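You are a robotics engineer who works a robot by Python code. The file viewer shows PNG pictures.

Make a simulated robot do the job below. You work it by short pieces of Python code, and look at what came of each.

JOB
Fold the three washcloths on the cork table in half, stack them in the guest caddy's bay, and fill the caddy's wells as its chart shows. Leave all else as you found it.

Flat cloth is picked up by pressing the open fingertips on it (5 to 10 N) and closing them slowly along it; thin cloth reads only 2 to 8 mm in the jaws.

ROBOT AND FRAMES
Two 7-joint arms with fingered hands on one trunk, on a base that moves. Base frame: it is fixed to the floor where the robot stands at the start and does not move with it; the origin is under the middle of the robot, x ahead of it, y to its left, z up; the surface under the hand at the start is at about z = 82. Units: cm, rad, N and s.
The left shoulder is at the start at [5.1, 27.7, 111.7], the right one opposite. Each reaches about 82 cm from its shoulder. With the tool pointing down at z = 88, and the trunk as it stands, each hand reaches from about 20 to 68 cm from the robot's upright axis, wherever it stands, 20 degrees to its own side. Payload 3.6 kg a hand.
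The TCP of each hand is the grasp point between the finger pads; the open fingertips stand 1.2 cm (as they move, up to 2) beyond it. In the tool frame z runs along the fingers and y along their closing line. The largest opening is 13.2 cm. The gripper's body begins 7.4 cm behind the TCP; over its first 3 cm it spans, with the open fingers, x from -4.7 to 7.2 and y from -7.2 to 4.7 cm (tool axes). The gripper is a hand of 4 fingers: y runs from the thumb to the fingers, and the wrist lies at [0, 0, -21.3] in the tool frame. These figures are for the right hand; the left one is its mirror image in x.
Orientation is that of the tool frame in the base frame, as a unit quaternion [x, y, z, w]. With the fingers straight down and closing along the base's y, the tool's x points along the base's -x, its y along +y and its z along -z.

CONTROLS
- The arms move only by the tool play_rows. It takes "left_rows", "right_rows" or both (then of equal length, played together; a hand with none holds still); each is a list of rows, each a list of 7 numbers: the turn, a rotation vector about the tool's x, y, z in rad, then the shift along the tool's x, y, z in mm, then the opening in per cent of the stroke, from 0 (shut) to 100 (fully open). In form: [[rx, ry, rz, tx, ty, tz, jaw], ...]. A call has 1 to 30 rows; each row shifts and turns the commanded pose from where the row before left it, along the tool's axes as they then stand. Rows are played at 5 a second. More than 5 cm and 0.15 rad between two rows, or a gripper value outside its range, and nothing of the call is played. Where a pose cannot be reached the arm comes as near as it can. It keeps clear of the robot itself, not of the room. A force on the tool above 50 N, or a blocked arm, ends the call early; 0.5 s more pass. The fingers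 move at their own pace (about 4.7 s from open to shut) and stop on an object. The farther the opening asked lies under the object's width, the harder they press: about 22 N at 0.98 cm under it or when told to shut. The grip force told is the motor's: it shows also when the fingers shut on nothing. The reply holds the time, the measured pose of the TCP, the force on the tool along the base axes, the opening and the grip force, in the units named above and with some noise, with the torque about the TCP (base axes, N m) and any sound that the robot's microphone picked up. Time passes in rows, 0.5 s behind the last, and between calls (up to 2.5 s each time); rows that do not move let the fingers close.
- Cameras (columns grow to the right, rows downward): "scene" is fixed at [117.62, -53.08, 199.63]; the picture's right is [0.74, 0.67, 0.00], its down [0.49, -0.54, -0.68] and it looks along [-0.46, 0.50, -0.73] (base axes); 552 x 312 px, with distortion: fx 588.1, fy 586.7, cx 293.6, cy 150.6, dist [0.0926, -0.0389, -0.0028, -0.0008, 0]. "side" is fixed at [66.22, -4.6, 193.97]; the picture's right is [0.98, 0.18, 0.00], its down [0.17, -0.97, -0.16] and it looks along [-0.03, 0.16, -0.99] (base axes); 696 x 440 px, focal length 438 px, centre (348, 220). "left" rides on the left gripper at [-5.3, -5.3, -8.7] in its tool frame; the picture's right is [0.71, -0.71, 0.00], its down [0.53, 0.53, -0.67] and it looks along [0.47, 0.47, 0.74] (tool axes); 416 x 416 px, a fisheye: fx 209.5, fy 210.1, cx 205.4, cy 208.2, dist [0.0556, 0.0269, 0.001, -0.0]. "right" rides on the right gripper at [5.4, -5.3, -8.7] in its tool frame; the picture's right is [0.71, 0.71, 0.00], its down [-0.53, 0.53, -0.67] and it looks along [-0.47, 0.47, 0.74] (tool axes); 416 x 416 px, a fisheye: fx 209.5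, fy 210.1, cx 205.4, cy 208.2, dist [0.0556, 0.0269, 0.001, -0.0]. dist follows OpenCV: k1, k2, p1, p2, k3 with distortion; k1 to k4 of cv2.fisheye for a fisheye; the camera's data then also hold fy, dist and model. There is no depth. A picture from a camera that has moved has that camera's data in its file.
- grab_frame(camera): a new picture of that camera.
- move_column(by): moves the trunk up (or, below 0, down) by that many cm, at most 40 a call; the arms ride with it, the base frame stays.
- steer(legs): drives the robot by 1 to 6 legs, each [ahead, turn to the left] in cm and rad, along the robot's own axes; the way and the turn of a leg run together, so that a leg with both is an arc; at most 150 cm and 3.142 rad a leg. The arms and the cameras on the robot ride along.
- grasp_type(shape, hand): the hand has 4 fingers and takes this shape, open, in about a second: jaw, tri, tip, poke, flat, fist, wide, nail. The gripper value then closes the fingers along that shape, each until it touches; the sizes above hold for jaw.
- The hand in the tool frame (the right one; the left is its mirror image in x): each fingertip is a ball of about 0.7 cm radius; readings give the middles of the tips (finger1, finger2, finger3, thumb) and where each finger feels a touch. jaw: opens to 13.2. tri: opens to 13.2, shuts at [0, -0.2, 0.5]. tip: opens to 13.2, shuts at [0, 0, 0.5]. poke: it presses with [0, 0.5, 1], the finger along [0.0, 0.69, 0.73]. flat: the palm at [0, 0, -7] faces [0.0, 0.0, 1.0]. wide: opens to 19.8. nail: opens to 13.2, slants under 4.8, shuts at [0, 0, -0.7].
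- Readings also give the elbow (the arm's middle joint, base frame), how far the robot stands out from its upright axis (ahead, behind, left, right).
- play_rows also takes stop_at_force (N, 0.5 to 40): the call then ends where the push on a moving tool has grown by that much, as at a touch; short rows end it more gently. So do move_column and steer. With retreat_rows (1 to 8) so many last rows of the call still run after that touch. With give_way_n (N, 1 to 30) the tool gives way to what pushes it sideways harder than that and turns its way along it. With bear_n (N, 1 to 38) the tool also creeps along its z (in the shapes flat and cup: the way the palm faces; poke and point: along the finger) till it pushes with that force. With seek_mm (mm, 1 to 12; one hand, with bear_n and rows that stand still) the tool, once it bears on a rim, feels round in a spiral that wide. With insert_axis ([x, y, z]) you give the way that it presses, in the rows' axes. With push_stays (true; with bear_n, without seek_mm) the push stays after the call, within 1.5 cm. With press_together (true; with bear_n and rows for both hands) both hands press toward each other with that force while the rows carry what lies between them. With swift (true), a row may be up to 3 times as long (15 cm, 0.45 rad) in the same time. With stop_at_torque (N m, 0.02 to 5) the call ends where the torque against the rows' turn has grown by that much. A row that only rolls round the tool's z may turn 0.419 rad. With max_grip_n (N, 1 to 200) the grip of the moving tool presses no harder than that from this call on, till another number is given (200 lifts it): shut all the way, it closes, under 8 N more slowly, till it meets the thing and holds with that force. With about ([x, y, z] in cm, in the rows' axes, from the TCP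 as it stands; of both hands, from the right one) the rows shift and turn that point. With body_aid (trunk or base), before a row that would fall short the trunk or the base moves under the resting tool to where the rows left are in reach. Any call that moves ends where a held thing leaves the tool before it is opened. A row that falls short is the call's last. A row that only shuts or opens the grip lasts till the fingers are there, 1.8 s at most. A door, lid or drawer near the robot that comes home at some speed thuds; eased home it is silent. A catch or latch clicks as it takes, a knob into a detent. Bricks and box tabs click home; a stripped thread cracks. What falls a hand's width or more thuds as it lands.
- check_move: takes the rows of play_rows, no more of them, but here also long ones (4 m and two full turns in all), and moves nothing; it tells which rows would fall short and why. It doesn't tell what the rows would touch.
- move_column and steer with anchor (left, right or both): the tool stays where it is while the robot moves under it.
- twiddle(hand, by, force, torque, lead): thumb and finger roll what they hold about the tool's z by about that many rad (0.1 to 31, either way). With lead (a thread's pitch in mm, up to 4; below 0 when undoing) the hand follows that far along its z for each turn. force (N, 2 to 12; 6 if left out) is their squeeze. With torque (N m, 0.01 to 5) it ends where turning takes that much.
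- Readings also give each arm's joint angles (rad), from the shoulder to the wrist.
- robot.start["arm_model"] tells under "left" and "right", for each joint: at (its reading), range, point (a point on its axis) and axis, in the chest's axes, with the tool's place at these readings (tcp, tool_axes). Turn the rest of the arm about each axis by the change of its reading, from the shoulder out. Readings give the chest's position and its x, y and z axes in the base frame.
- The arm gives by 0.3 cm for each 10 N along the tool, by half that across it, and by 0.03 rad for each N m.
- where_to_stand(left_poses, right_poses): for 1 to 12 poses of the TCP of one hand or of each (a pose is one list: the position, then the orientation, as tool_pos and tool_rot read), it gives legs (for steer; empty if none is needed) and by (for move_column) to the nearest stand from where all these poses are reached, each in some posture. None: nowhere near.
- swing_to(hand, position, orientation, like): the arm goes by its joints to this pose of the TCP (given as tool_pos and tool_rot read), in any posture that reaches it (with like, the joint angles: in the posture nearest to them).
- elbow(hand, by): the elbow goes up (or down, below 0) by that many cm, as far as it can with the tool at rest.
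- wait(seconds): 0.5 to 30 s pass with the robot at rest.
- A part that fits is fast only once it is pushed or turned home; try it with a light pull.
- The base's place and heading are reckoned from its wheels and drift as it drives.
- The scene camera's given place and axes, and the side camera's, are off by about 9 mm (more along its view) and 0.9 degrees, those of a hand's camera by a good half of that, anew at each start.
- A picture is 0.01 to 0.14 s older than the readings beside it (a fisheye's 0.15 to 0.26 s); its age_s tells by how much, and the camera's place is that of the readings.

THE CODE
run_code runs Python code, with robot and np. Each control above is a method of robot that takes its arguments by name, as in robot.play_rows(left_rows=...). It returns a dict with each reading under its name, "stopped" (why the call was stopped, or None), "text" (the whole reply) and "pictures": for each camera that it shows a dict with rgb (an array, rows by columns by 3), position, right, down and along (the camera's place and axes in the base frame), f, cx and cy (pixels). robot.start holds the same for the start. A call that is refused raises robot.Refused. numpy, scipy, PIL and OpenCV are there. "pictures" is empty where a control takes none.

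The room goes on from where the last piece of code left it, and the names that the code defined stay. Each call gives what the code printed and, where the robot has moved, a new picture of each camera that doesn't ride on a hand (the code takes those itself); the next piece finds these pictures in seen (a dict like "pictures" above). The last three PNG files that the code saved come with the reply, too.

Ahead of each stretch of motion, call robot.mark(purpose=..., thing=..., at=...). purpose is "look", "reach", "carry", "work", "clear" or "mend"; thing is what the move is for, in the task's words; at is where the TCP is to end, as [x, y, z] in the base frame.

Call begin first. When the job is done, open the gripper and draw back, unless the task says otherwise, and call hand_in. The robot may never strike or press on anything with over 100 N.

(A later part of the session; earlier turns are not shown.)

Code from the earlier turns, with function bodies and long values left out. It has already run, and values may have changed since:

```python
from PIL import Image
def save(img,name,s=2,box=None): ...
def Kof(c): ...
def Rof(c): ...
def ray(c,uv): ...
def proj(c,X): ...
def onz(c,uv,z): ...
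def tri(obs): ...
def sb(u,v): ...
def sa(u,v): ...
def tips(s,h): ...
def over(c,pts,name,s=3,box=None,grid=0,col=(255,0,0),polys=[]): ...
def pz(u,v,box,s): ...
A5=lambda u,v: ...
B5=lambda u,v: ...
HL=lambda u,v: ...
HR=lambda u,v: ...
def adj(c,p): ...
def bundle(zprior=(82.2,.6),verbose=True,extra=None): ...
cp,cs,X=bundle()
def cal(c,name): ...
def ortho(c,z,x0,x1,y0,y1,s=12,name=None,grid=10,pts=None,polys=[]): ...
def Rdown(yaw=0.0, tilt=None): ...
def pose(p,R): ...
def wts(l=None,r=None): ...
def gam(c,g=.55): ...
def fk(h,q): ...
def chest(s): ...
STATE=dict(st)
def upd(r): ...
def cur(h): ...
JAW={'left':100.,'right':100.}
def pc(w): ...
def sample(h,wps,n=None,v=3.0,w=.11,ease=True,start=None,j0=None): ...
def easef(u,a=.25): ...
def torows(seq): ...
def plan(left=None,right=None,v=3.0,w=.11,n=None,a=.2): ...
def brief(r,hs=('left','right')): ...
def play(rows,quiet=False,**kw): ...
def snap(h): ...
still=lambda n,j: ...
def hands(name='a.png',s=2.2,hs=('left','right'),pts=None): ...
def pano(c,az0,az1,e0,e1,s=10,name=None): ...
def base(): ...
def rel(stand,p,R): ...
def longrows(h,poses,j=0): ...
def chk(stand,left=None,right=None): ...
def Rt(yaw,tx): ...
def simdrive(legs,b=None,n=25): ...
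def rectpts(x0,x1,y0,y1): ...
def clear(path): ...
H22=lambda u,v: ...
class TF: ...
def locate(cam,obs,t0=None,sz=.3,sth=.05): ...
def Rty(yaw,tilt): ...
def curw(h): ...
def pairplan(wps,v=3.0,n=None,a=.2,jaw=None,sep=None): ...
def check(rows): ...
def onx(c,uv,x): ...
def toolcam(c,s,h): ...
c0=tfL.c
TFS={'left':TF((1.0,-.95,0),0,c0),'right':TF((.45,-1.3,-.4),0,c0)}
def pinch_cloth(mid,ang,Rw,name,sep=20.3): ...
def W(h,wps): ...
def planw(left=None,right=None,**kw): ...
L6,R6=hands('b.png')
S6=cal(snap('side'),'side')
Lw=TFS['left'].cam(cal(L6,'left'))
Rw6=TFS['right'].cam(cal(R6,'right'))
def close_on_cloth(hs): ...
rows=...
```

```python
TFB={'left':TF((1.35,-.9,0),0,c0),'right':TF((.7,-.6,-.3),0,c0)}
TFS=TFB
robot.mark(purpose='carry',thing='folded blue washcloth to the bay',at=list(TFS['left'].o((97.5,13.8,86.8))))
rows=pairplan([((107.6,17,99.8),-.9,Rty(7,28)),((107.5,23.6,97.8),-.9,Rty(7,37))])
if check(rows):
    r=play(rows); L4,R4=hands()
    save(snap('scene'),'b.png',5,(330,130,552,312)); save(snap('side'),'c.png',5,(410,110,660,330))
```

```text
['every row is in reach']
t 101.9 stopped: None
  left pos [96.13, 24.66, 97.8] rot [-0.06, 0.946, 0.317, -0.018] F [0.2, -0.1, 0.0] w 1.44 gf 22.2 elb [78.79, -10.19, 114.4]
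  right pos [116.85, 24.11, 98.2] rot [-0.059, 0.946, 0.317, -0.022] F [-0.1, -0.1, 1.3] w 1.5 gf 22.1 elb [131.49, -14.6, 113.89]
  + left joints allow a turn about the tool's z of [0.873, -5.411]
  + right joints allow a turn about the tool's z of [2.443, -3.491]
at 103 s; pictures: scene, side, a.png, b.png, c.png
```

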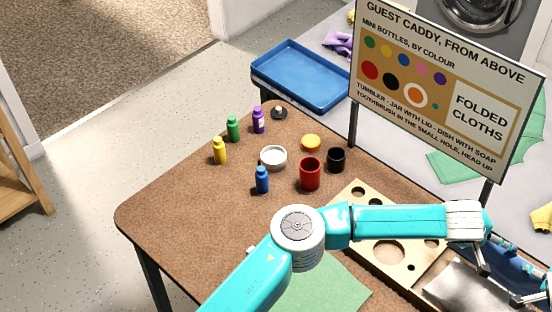

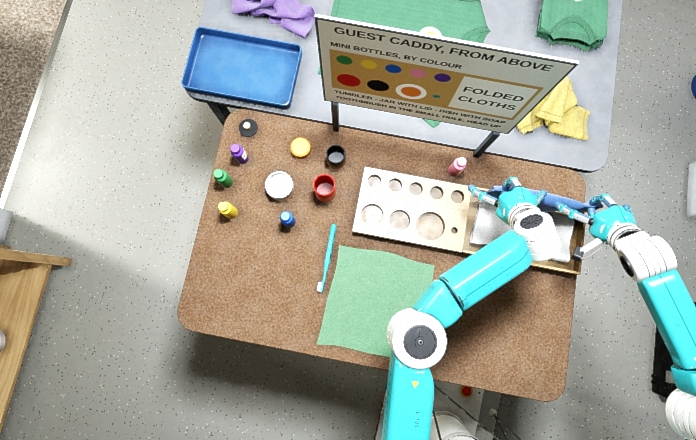

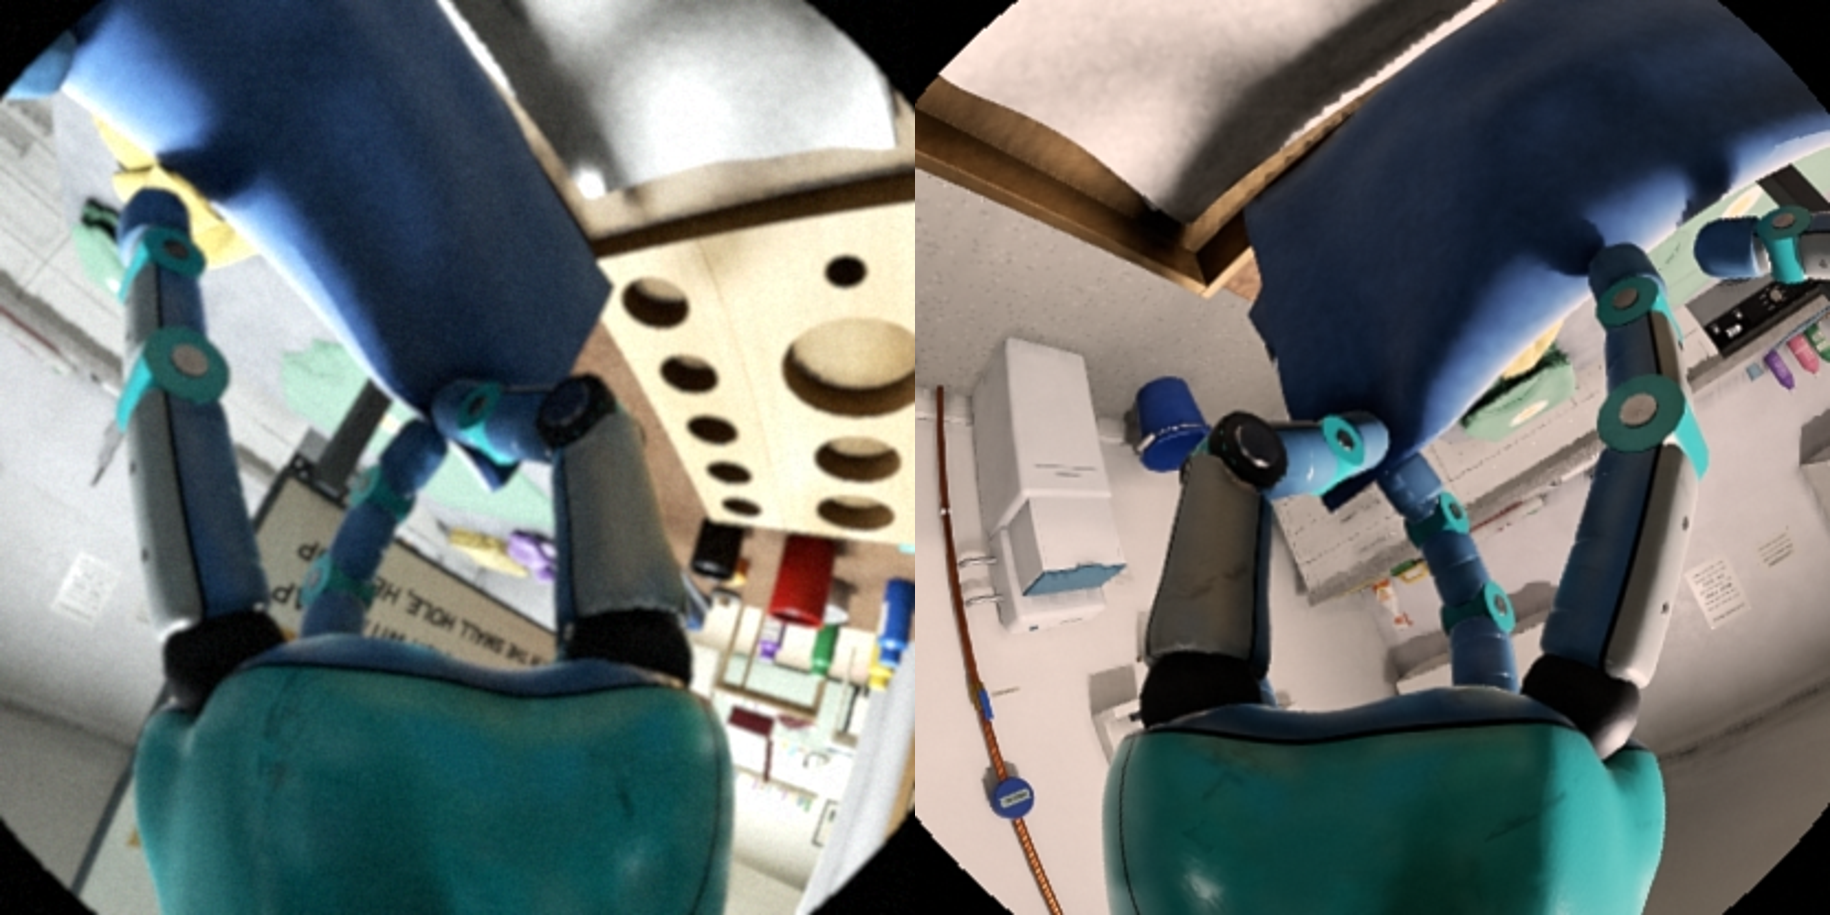

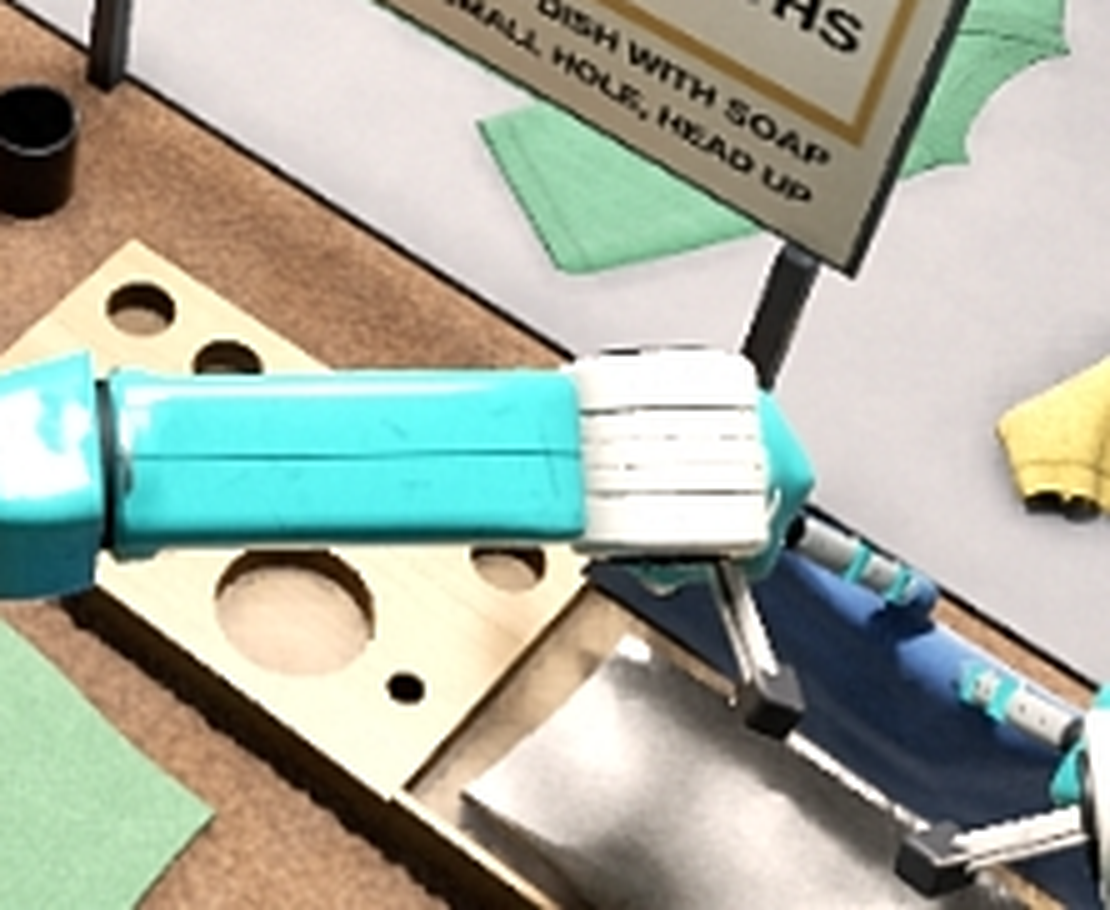

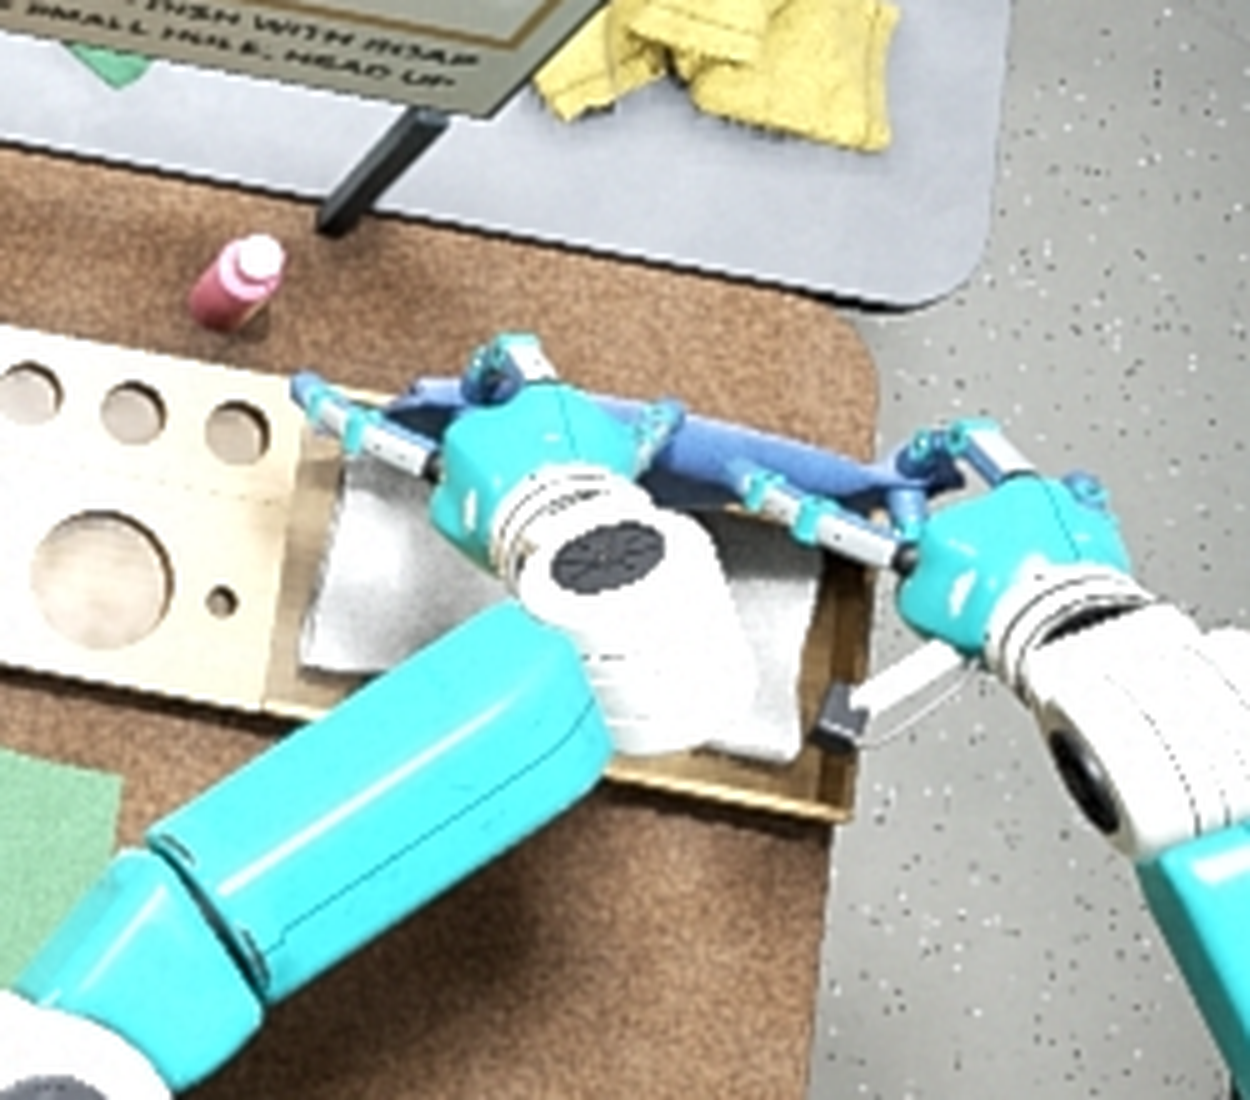

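```python
L4,R4=snap('left'),snap('right')
Lw=TFS['left'].cam(cal(L4,'left')); Rw_=TFS['right'].cam(cal(R4,'right'))
print(tri([(Lw,H22(612,286)),(cs['C'],pz(585,573,(330,130),5))]))
def onY(c,uv,y): d=ray(c,uv); return c['position']+d*((y-c['position'][1])/d[:,1])[:,None]
for y in (22,24,26): print(onY(Rw_,[H22(1245,208),H22(1250,315)],y))
over(gam(R4,.45),None,'a.png',5,(100,0,340,260),20)
over(gam(snap('side'),.6),None,'b.png',10,(540,170,620,250),10)
```

```text
(array([93.63, 23.39, 87.86]), [0.14, 0.14])
[[117.06  22.    88.55]
 [118.45  22.    92.43]]
[[117.87  24.    85.8 ]
 [119.55  24.    90.5 ]]
[[118.67  26.    83.06]
 [120.65  26.    88.58]]
at 103 s; pictures: a.png, b.png
```

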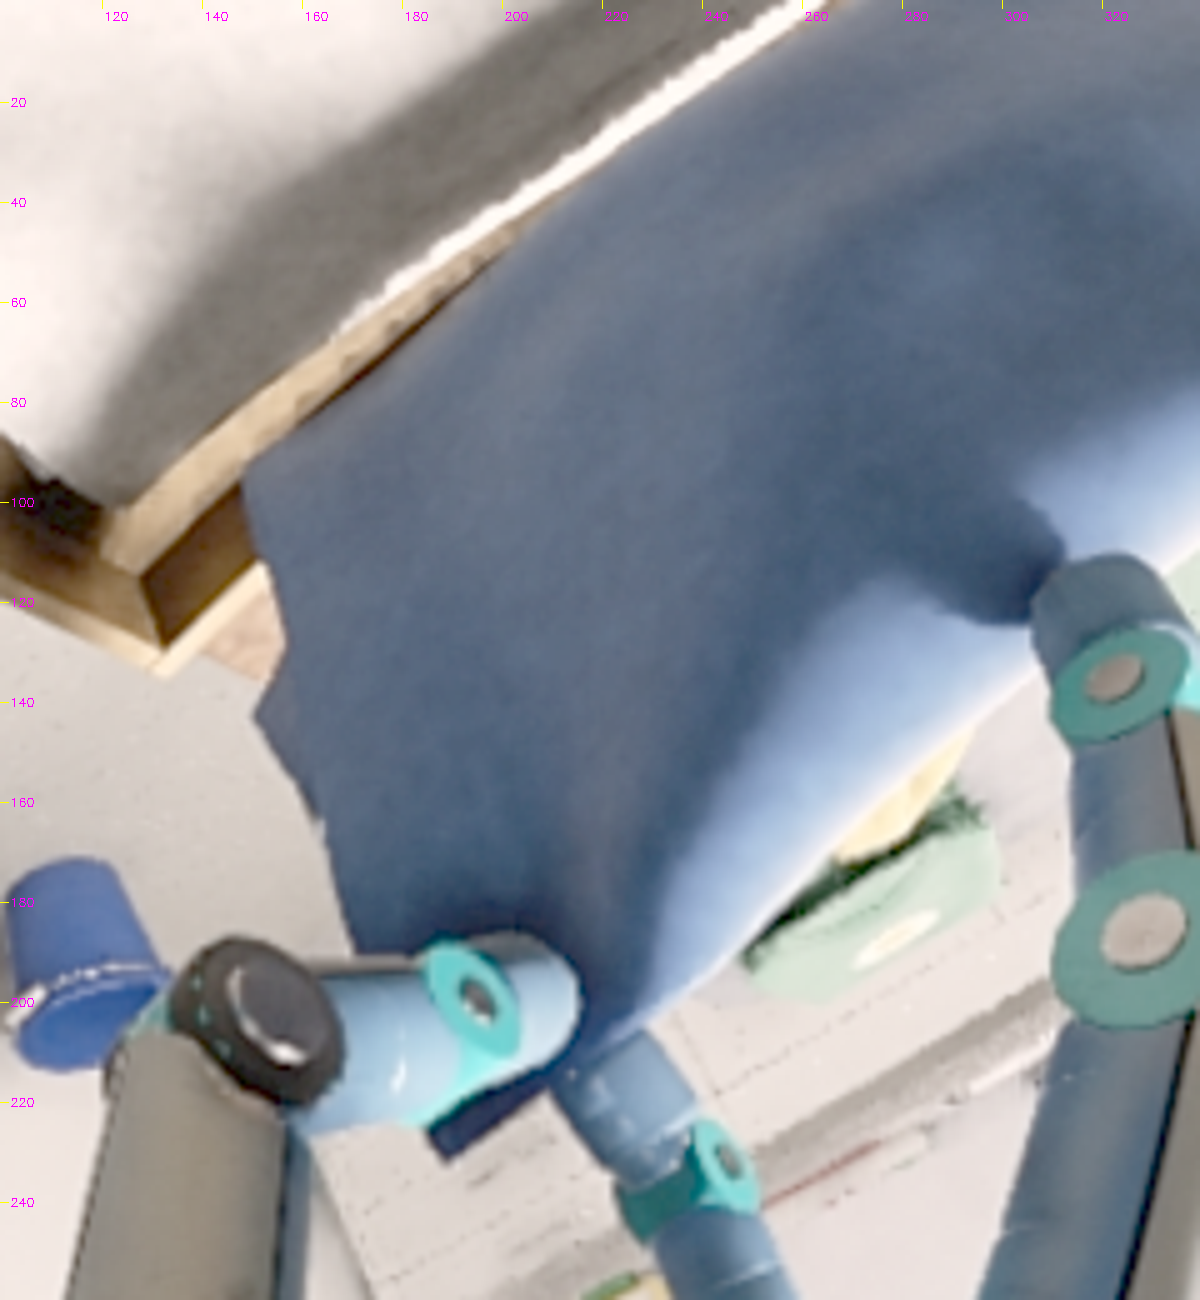

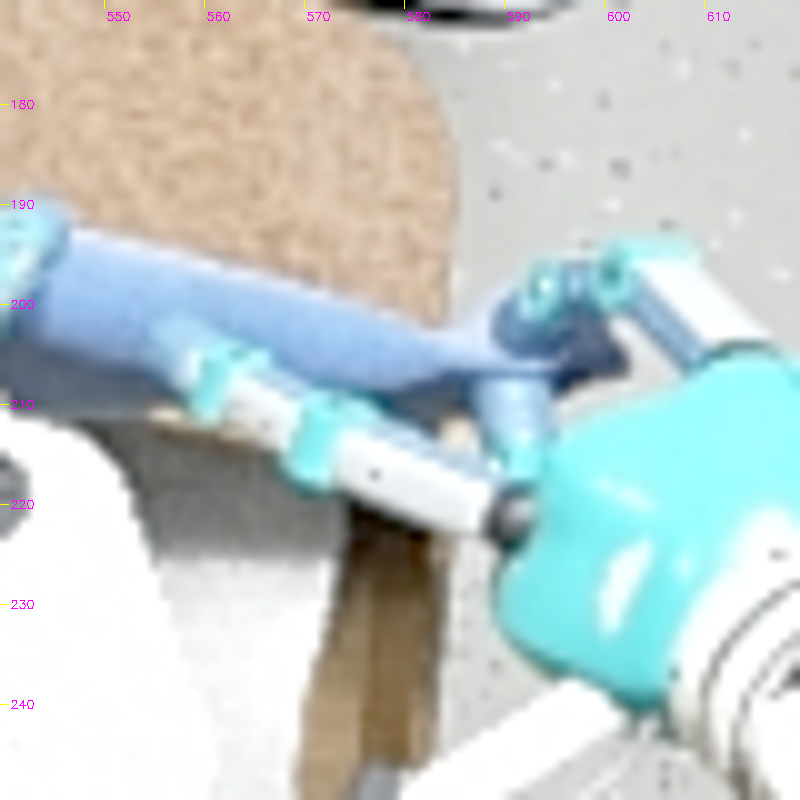

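```python
Lg=dict(Lw); Lg['rgb']=gam(L4,.45)['rgb']
over(Lg,[(96,25,84.7),(95,25,86),(93.6,23.4,87.9),(105,24,85)],'a.png',5,(130,0,370,240),20)
Cg=gam(cal(snap('scene'),'scene'),.5)
over(Cg,[(96,25,84.7),(95,25,86),(93.6,23.4,87.9),(105,24,85),(115,24,85)],'b.png',10,(430,220,552,312),10)
print(curw('left')[0],curw('right')[0])
```

```text
[97.48 23.76 97.8 ] [117.55  23.51  97.9 ]
at 103 s; pictures: a.png, b.png
```

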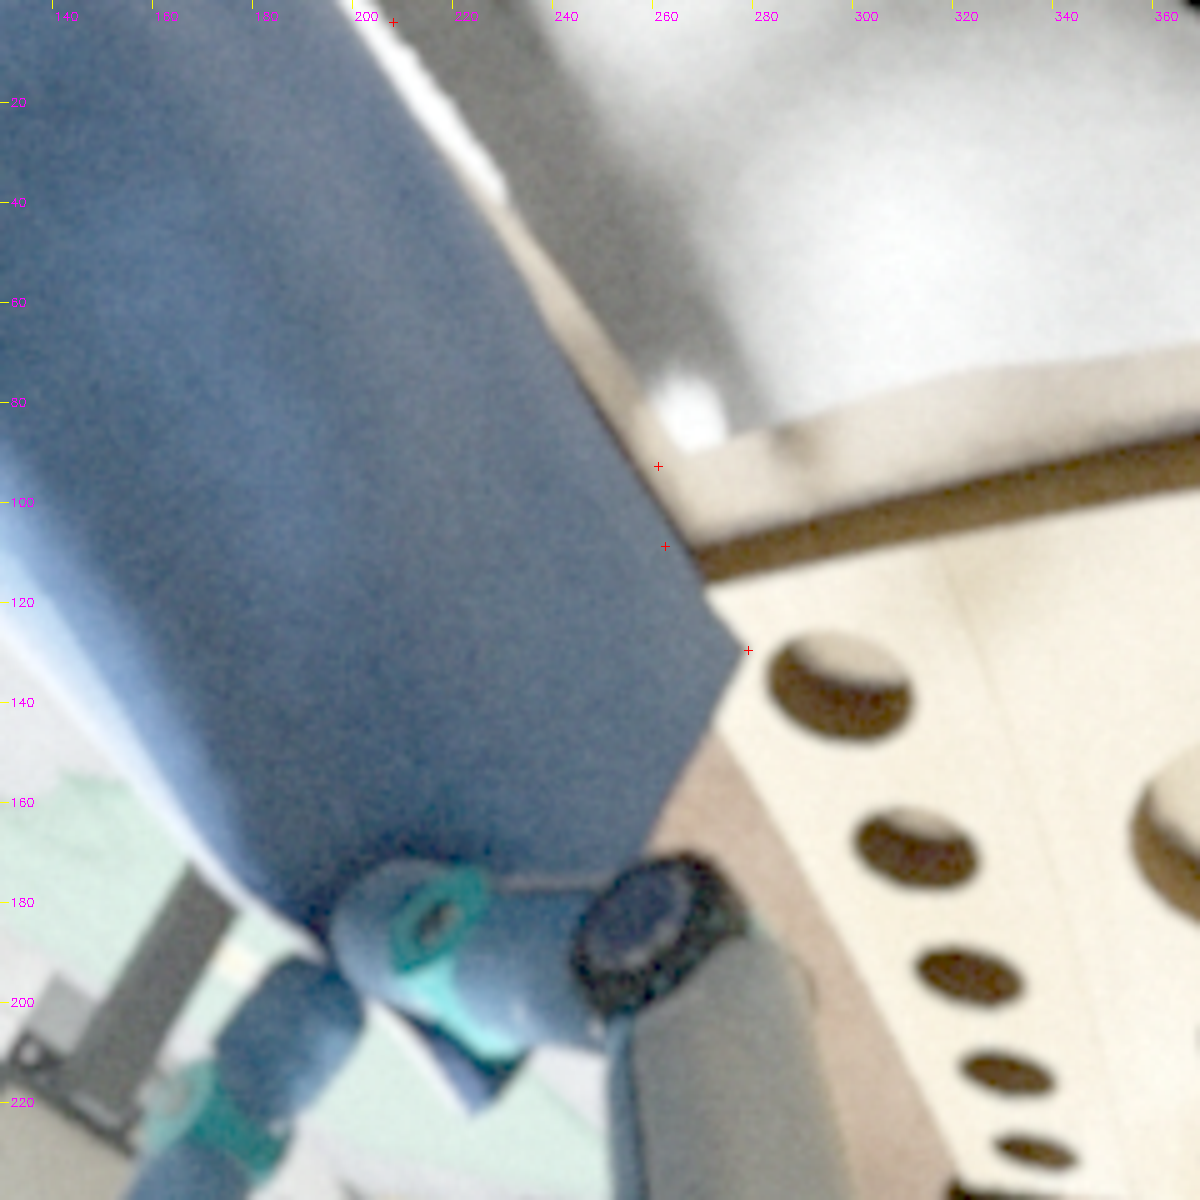

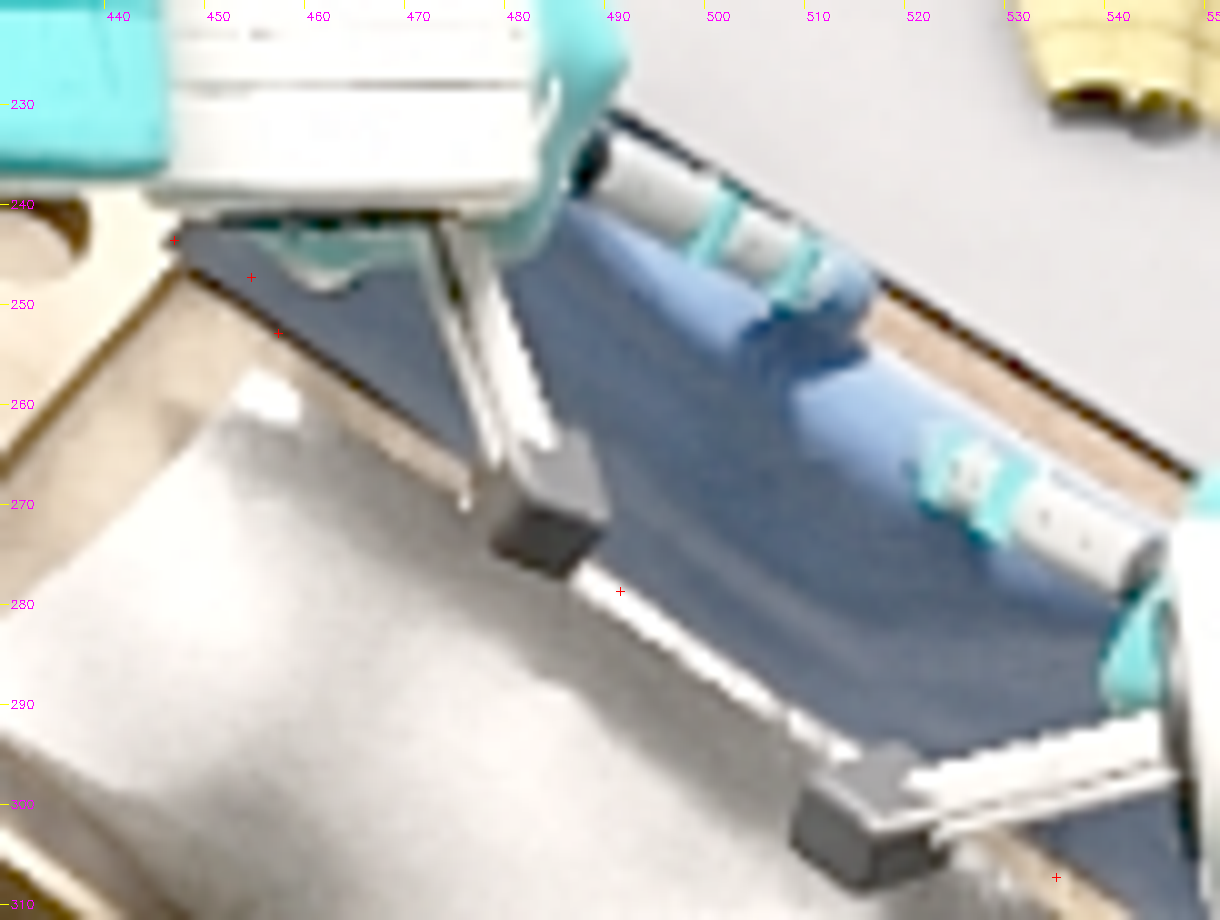

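```python
rows=pairplan([((107.8,23.6,95.2),-.9,Rty(7,35)),((107.8,21.3,91.9),-.9,Rty(7,31)),((107.8,17.2,88.5),-.9,Rty(7,24)),((107.8,13.7,86.7),-.9,Rty(7,18))],n=18)
if check(rows):
    r=play(rows); L4,R4=hands()
    ortho(gam(cal(snap('side'),'side'),.7),83,88,126,5,32,26,'b.png',2)
    save(gam(snap('scene'),.7),'c.png',6,(390,200,552,312))
```

```text
['every row is in reach']
t 107.3 stopped: None
  left pos [96.41, 14.7, 86.73] rot [-0.06, 0.986, 0.156, -0.01] F [0.0, 0.1, -0.1] w 1.44 gf 21.6 elb [75.41, -10.71, 110.21]
  right pos [117.01, 14.14, 86.97] rot [-0.057, 0.986, 0.157, -0.009] F [0.0, 0.1, 0.7] w 1.47 gf 21.6 elb [136.99, -14.11, 110.11]
  + left joints allow a turn about the tool's z of [0.873, -5.411]
  + right joints allow a turn about the tool's z of [2.269, -3.665]
at 107 s; pictures: scene, side, a.png, b.png, c.png
```

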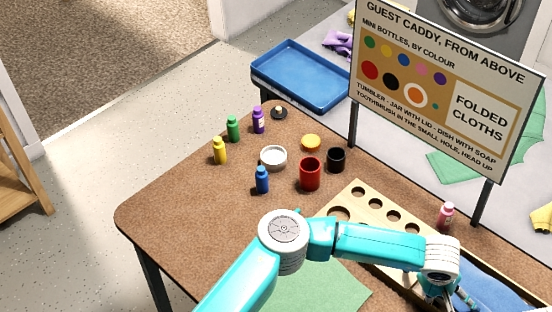

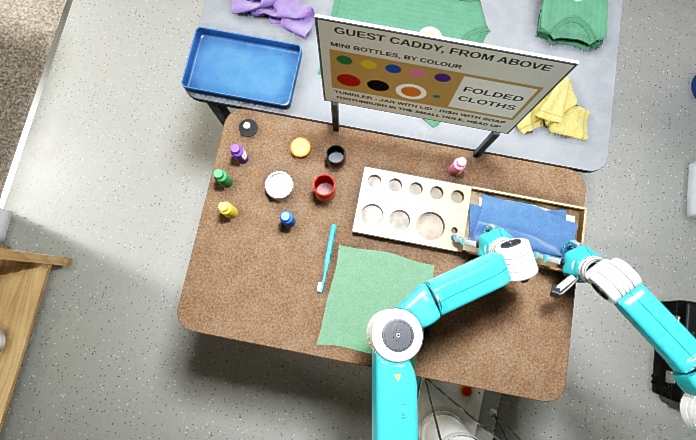

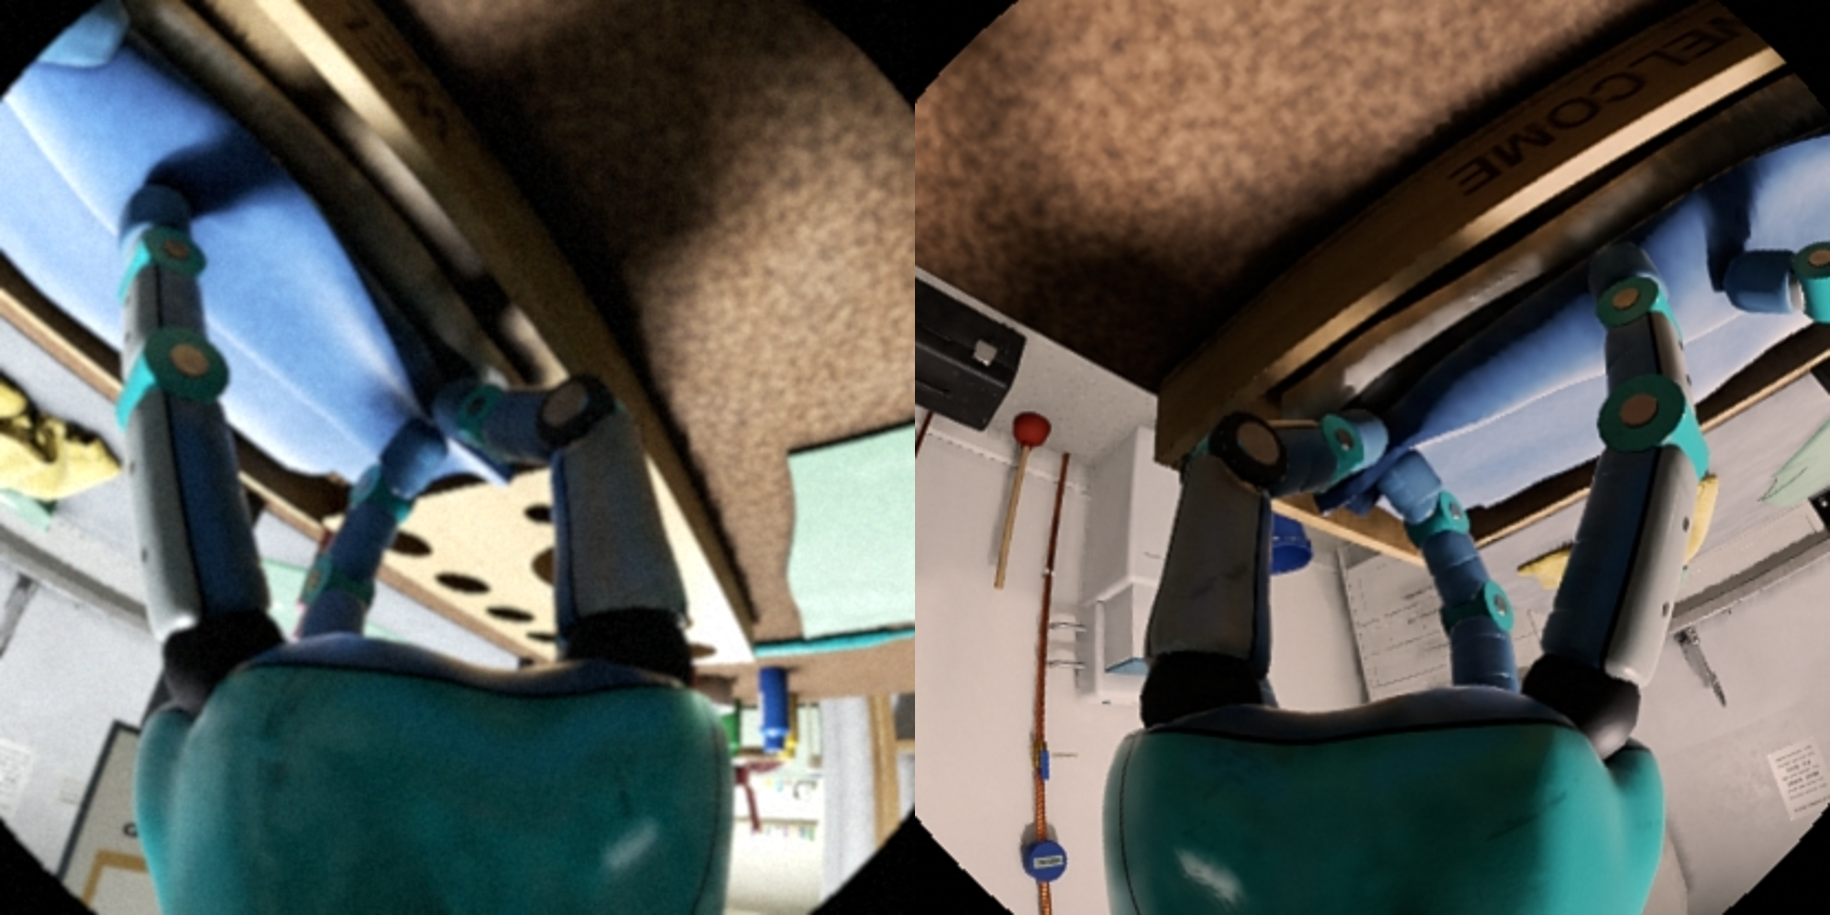

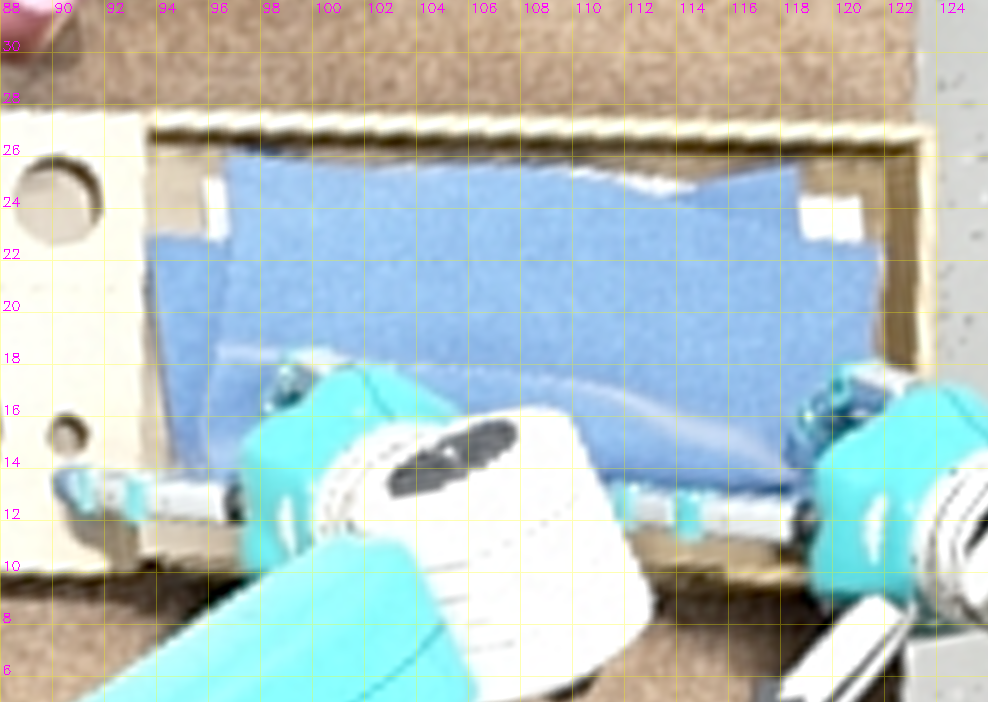

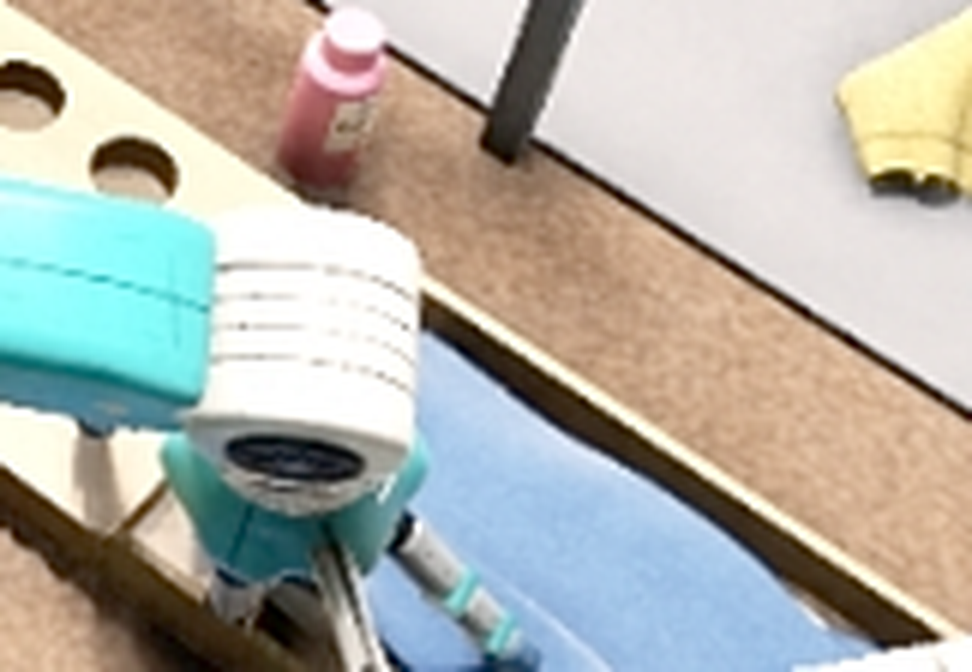

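```python
TFT={'left':TF((1.0,-.95,0),0,c0),'right':TF((.45,-1.3,-.4),0,c0)}
def chkw(left=None,right=None,tf=None):
    tf=tf or TFS; kw={}
    for h,x in(('left',left),('right',right)):
        if x: kw[h+'_rows']=longrows(h,[(tf[h].o(p),tf[h].oR(R)) for p,R in x],JAW[h])
    t=robot.check_move(**kw)['text']; print('  ',[l[:400] for l in t.split('\n') if 'fingertips' not in l])
chkw([((98.3,-17.5,98),Rty(8,0)),((98.3,-6.6,84.6),Rty(8,-10)),((95.5,-13,83.4),Rty(8,0)),((95.5,-5,94),Rty(8,0)),((95.5,3,87),Rty(8,0))],
     [((118.3,-17.5,98),Rty(8,0)),((118.3,-6.6,84.6),Rty(8,-10)),((116,-18,83.4),Rty(82,0)),((116,-5,96),Rty(82,0)),((116,6,87),Rty(82,0))],TFT)
```

```text
['every row is in reach']
at 107 s; pictures: scene, side
```

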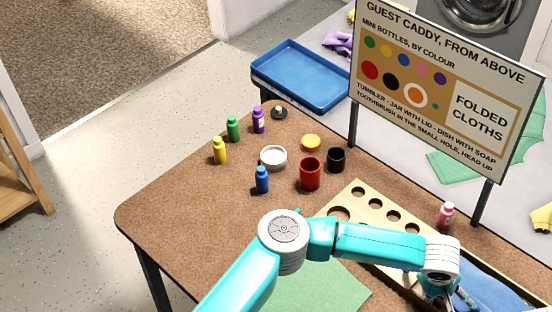

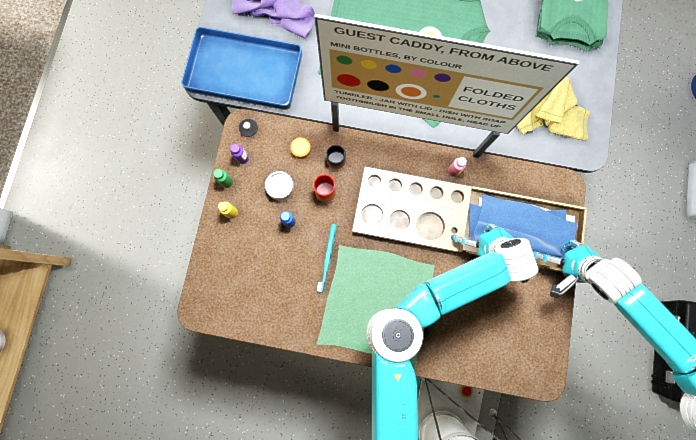

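```python
TFS=TFT
robot.mark(purpose='mend',thing='blue washcloth: fold is skewed, lay it on the table to refold',at=list(TFS['left'].o((98.2,-6.8,84.8))))
rows=pairplan([((107.5,17.3,90.7),-.9,Rty(7,22)),((107.5,18.5,96.5),-.9,Rty(7,22)),((107.7,11,101),-.5,Rty(7,15)),((108.1,-9,100),0,Rty(7,3)),((108.2,-17.5,97),0,Rty(7,0))],v=2.6)
print(len(rows['left_rows']))
if check(rows):
    r=play(rows)
    if not r['stopped']:
        rows=pairplan([((108.2,-17.4,94.8),0,Rty(7,0)),((108.2,-15.3,91.2),0,Rty(7,-3)),((108.2,-11.2,87.5),0,Rty(7,-7)),((108.2,-6.8,84.9),0,Rty(7,-10))],n=17)
        r=play(rows)
hands();
```

```text
24
['every row is in reach']
t 112.7 stopped: None
  left pos [97.11, -16.52, 96.99] rot [-0.059, 0.998, 0.002, 0.001] F [0.2, 0.0, 0.1] w 1.4 gf 22.2 elb [68.41, -13.5, 116.49]
  right pos [117.97, -16.21, 97.17] rot [-0.063, 0.998, 0.003, 0.002] F [0.2, -0.2, -0.2] w 1.44 gf 22.2 elb [146.81, -15.88, 117.4]
  + left joints allow a turn about the tool's z of [1.745, -4.363]
  + right joints allow a turn about the tool's z of [2.269, -4.538]
t 116.9 stopped: None
  left pos [96.92, -5.85, 84.91] rot [-0.062, 0.994, -0.087, 0.005] F [0.0, -0.1, 0.1] w 1.4 gf 21.8 elb [69.5, -12.71, 108.31]
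  right pos [117.81, -5.59, 85.27] rot [-0.061, 0.994, -0.087, 0.003] F [0.4, -0.3, -0.2] w 1.44 gf 21.9 elb [143.31, -14.73, 109.2]
  + left joints allow a turn about the tool's z of [1.222, -4.712]
  + right joints allow a turn about the tool's z of [1.92, -4.014]
at 117 s; pictures: scene, side, a.png
```

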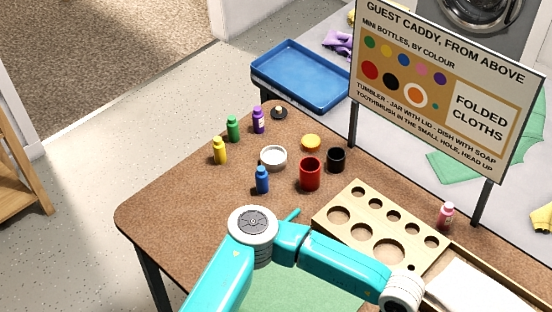

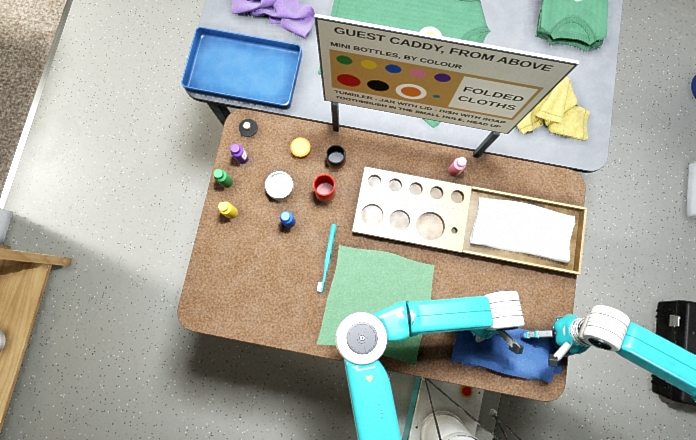

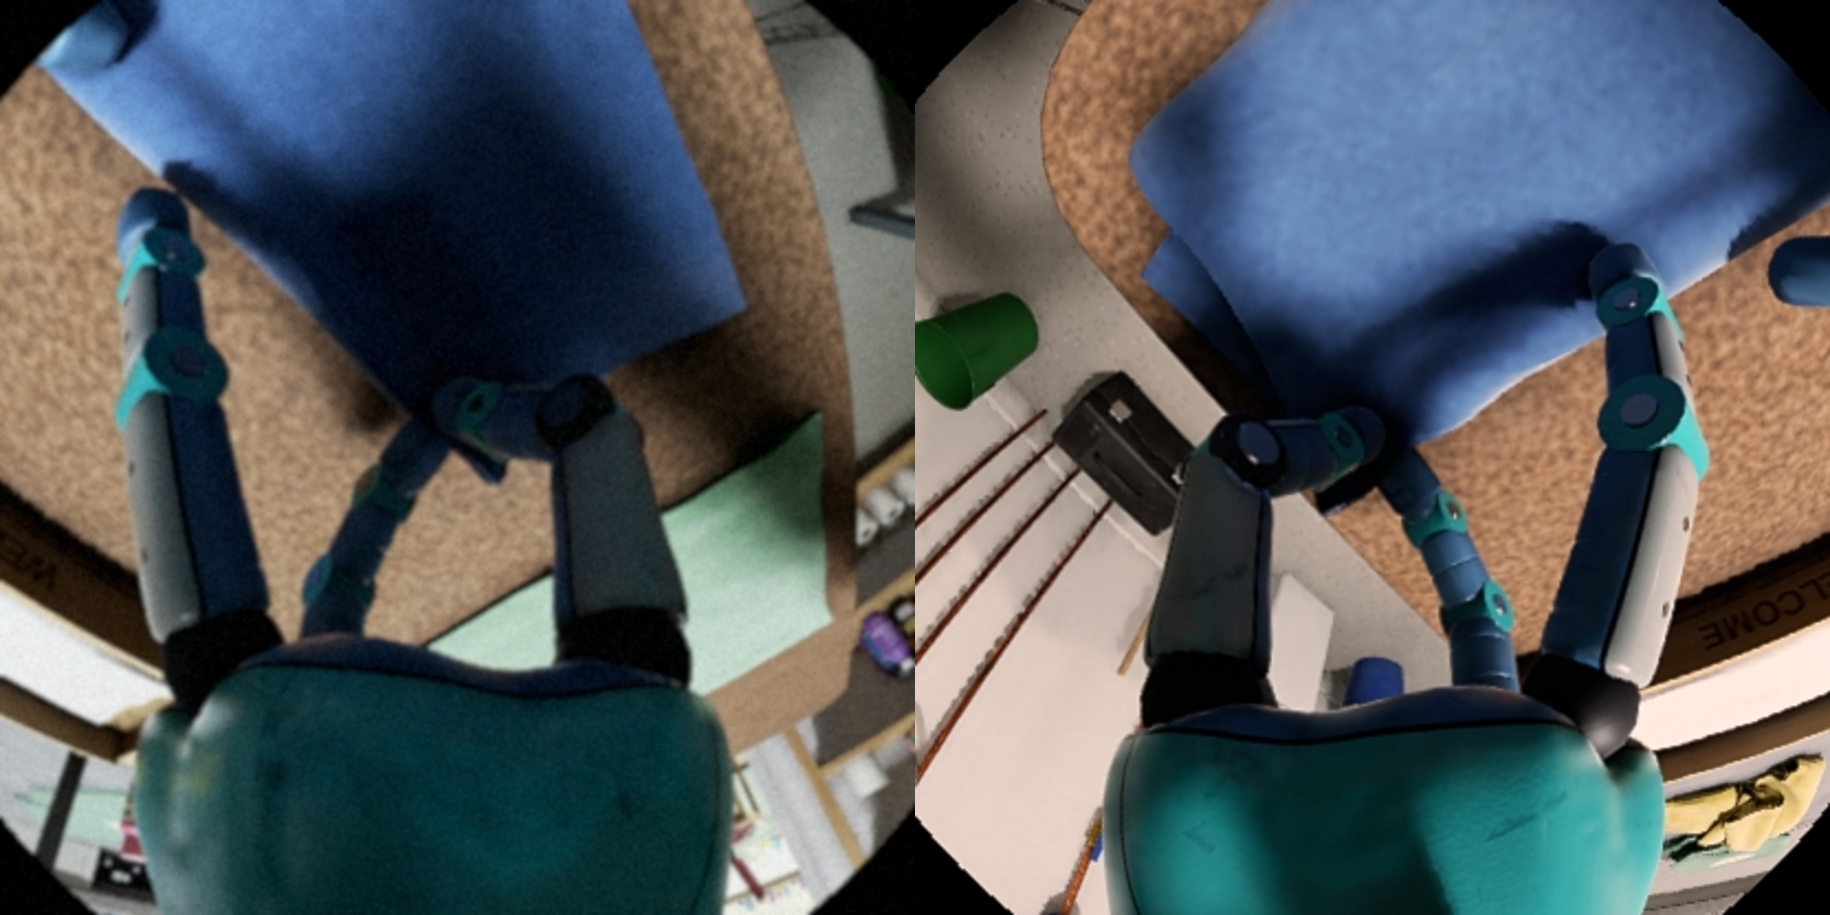

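```python
def tri_view(x0=90,x1=125,y0=-25,y1=12,z=82.3,s=18,g=.55,pts=None,name='a.png'):
    global Lw,Rw6,S6
    L6,R6=snap('left'),snap('right'); S6=cal(snap('side'),'side')
    Lw=TFS['left'].cam(cal(L6,'left')); Rw6=TFS['right'].cam(cal(R6,'right'))
    P=[curw('left')[0],curw('right')[0]]+(list(pts) if pts is not None else [])
    Image.fromarray(np.hstack([ortho(gam(c,g),z,x0,x1,y0,y1,s,None,2,pts=P) for c in (Lw,Rw6,S6)])).save(name)
tri_view()
Image.fromarray(np.hstack([over(gam(Lw,.45),None,None,3.5,(140,0,400,240),20),over(gam(Rw6,.45),None,None,3.5,(30,0,290,240),20)])).save('b.png')
```

```text
at 117 s; pictures: a.png, b.png
```

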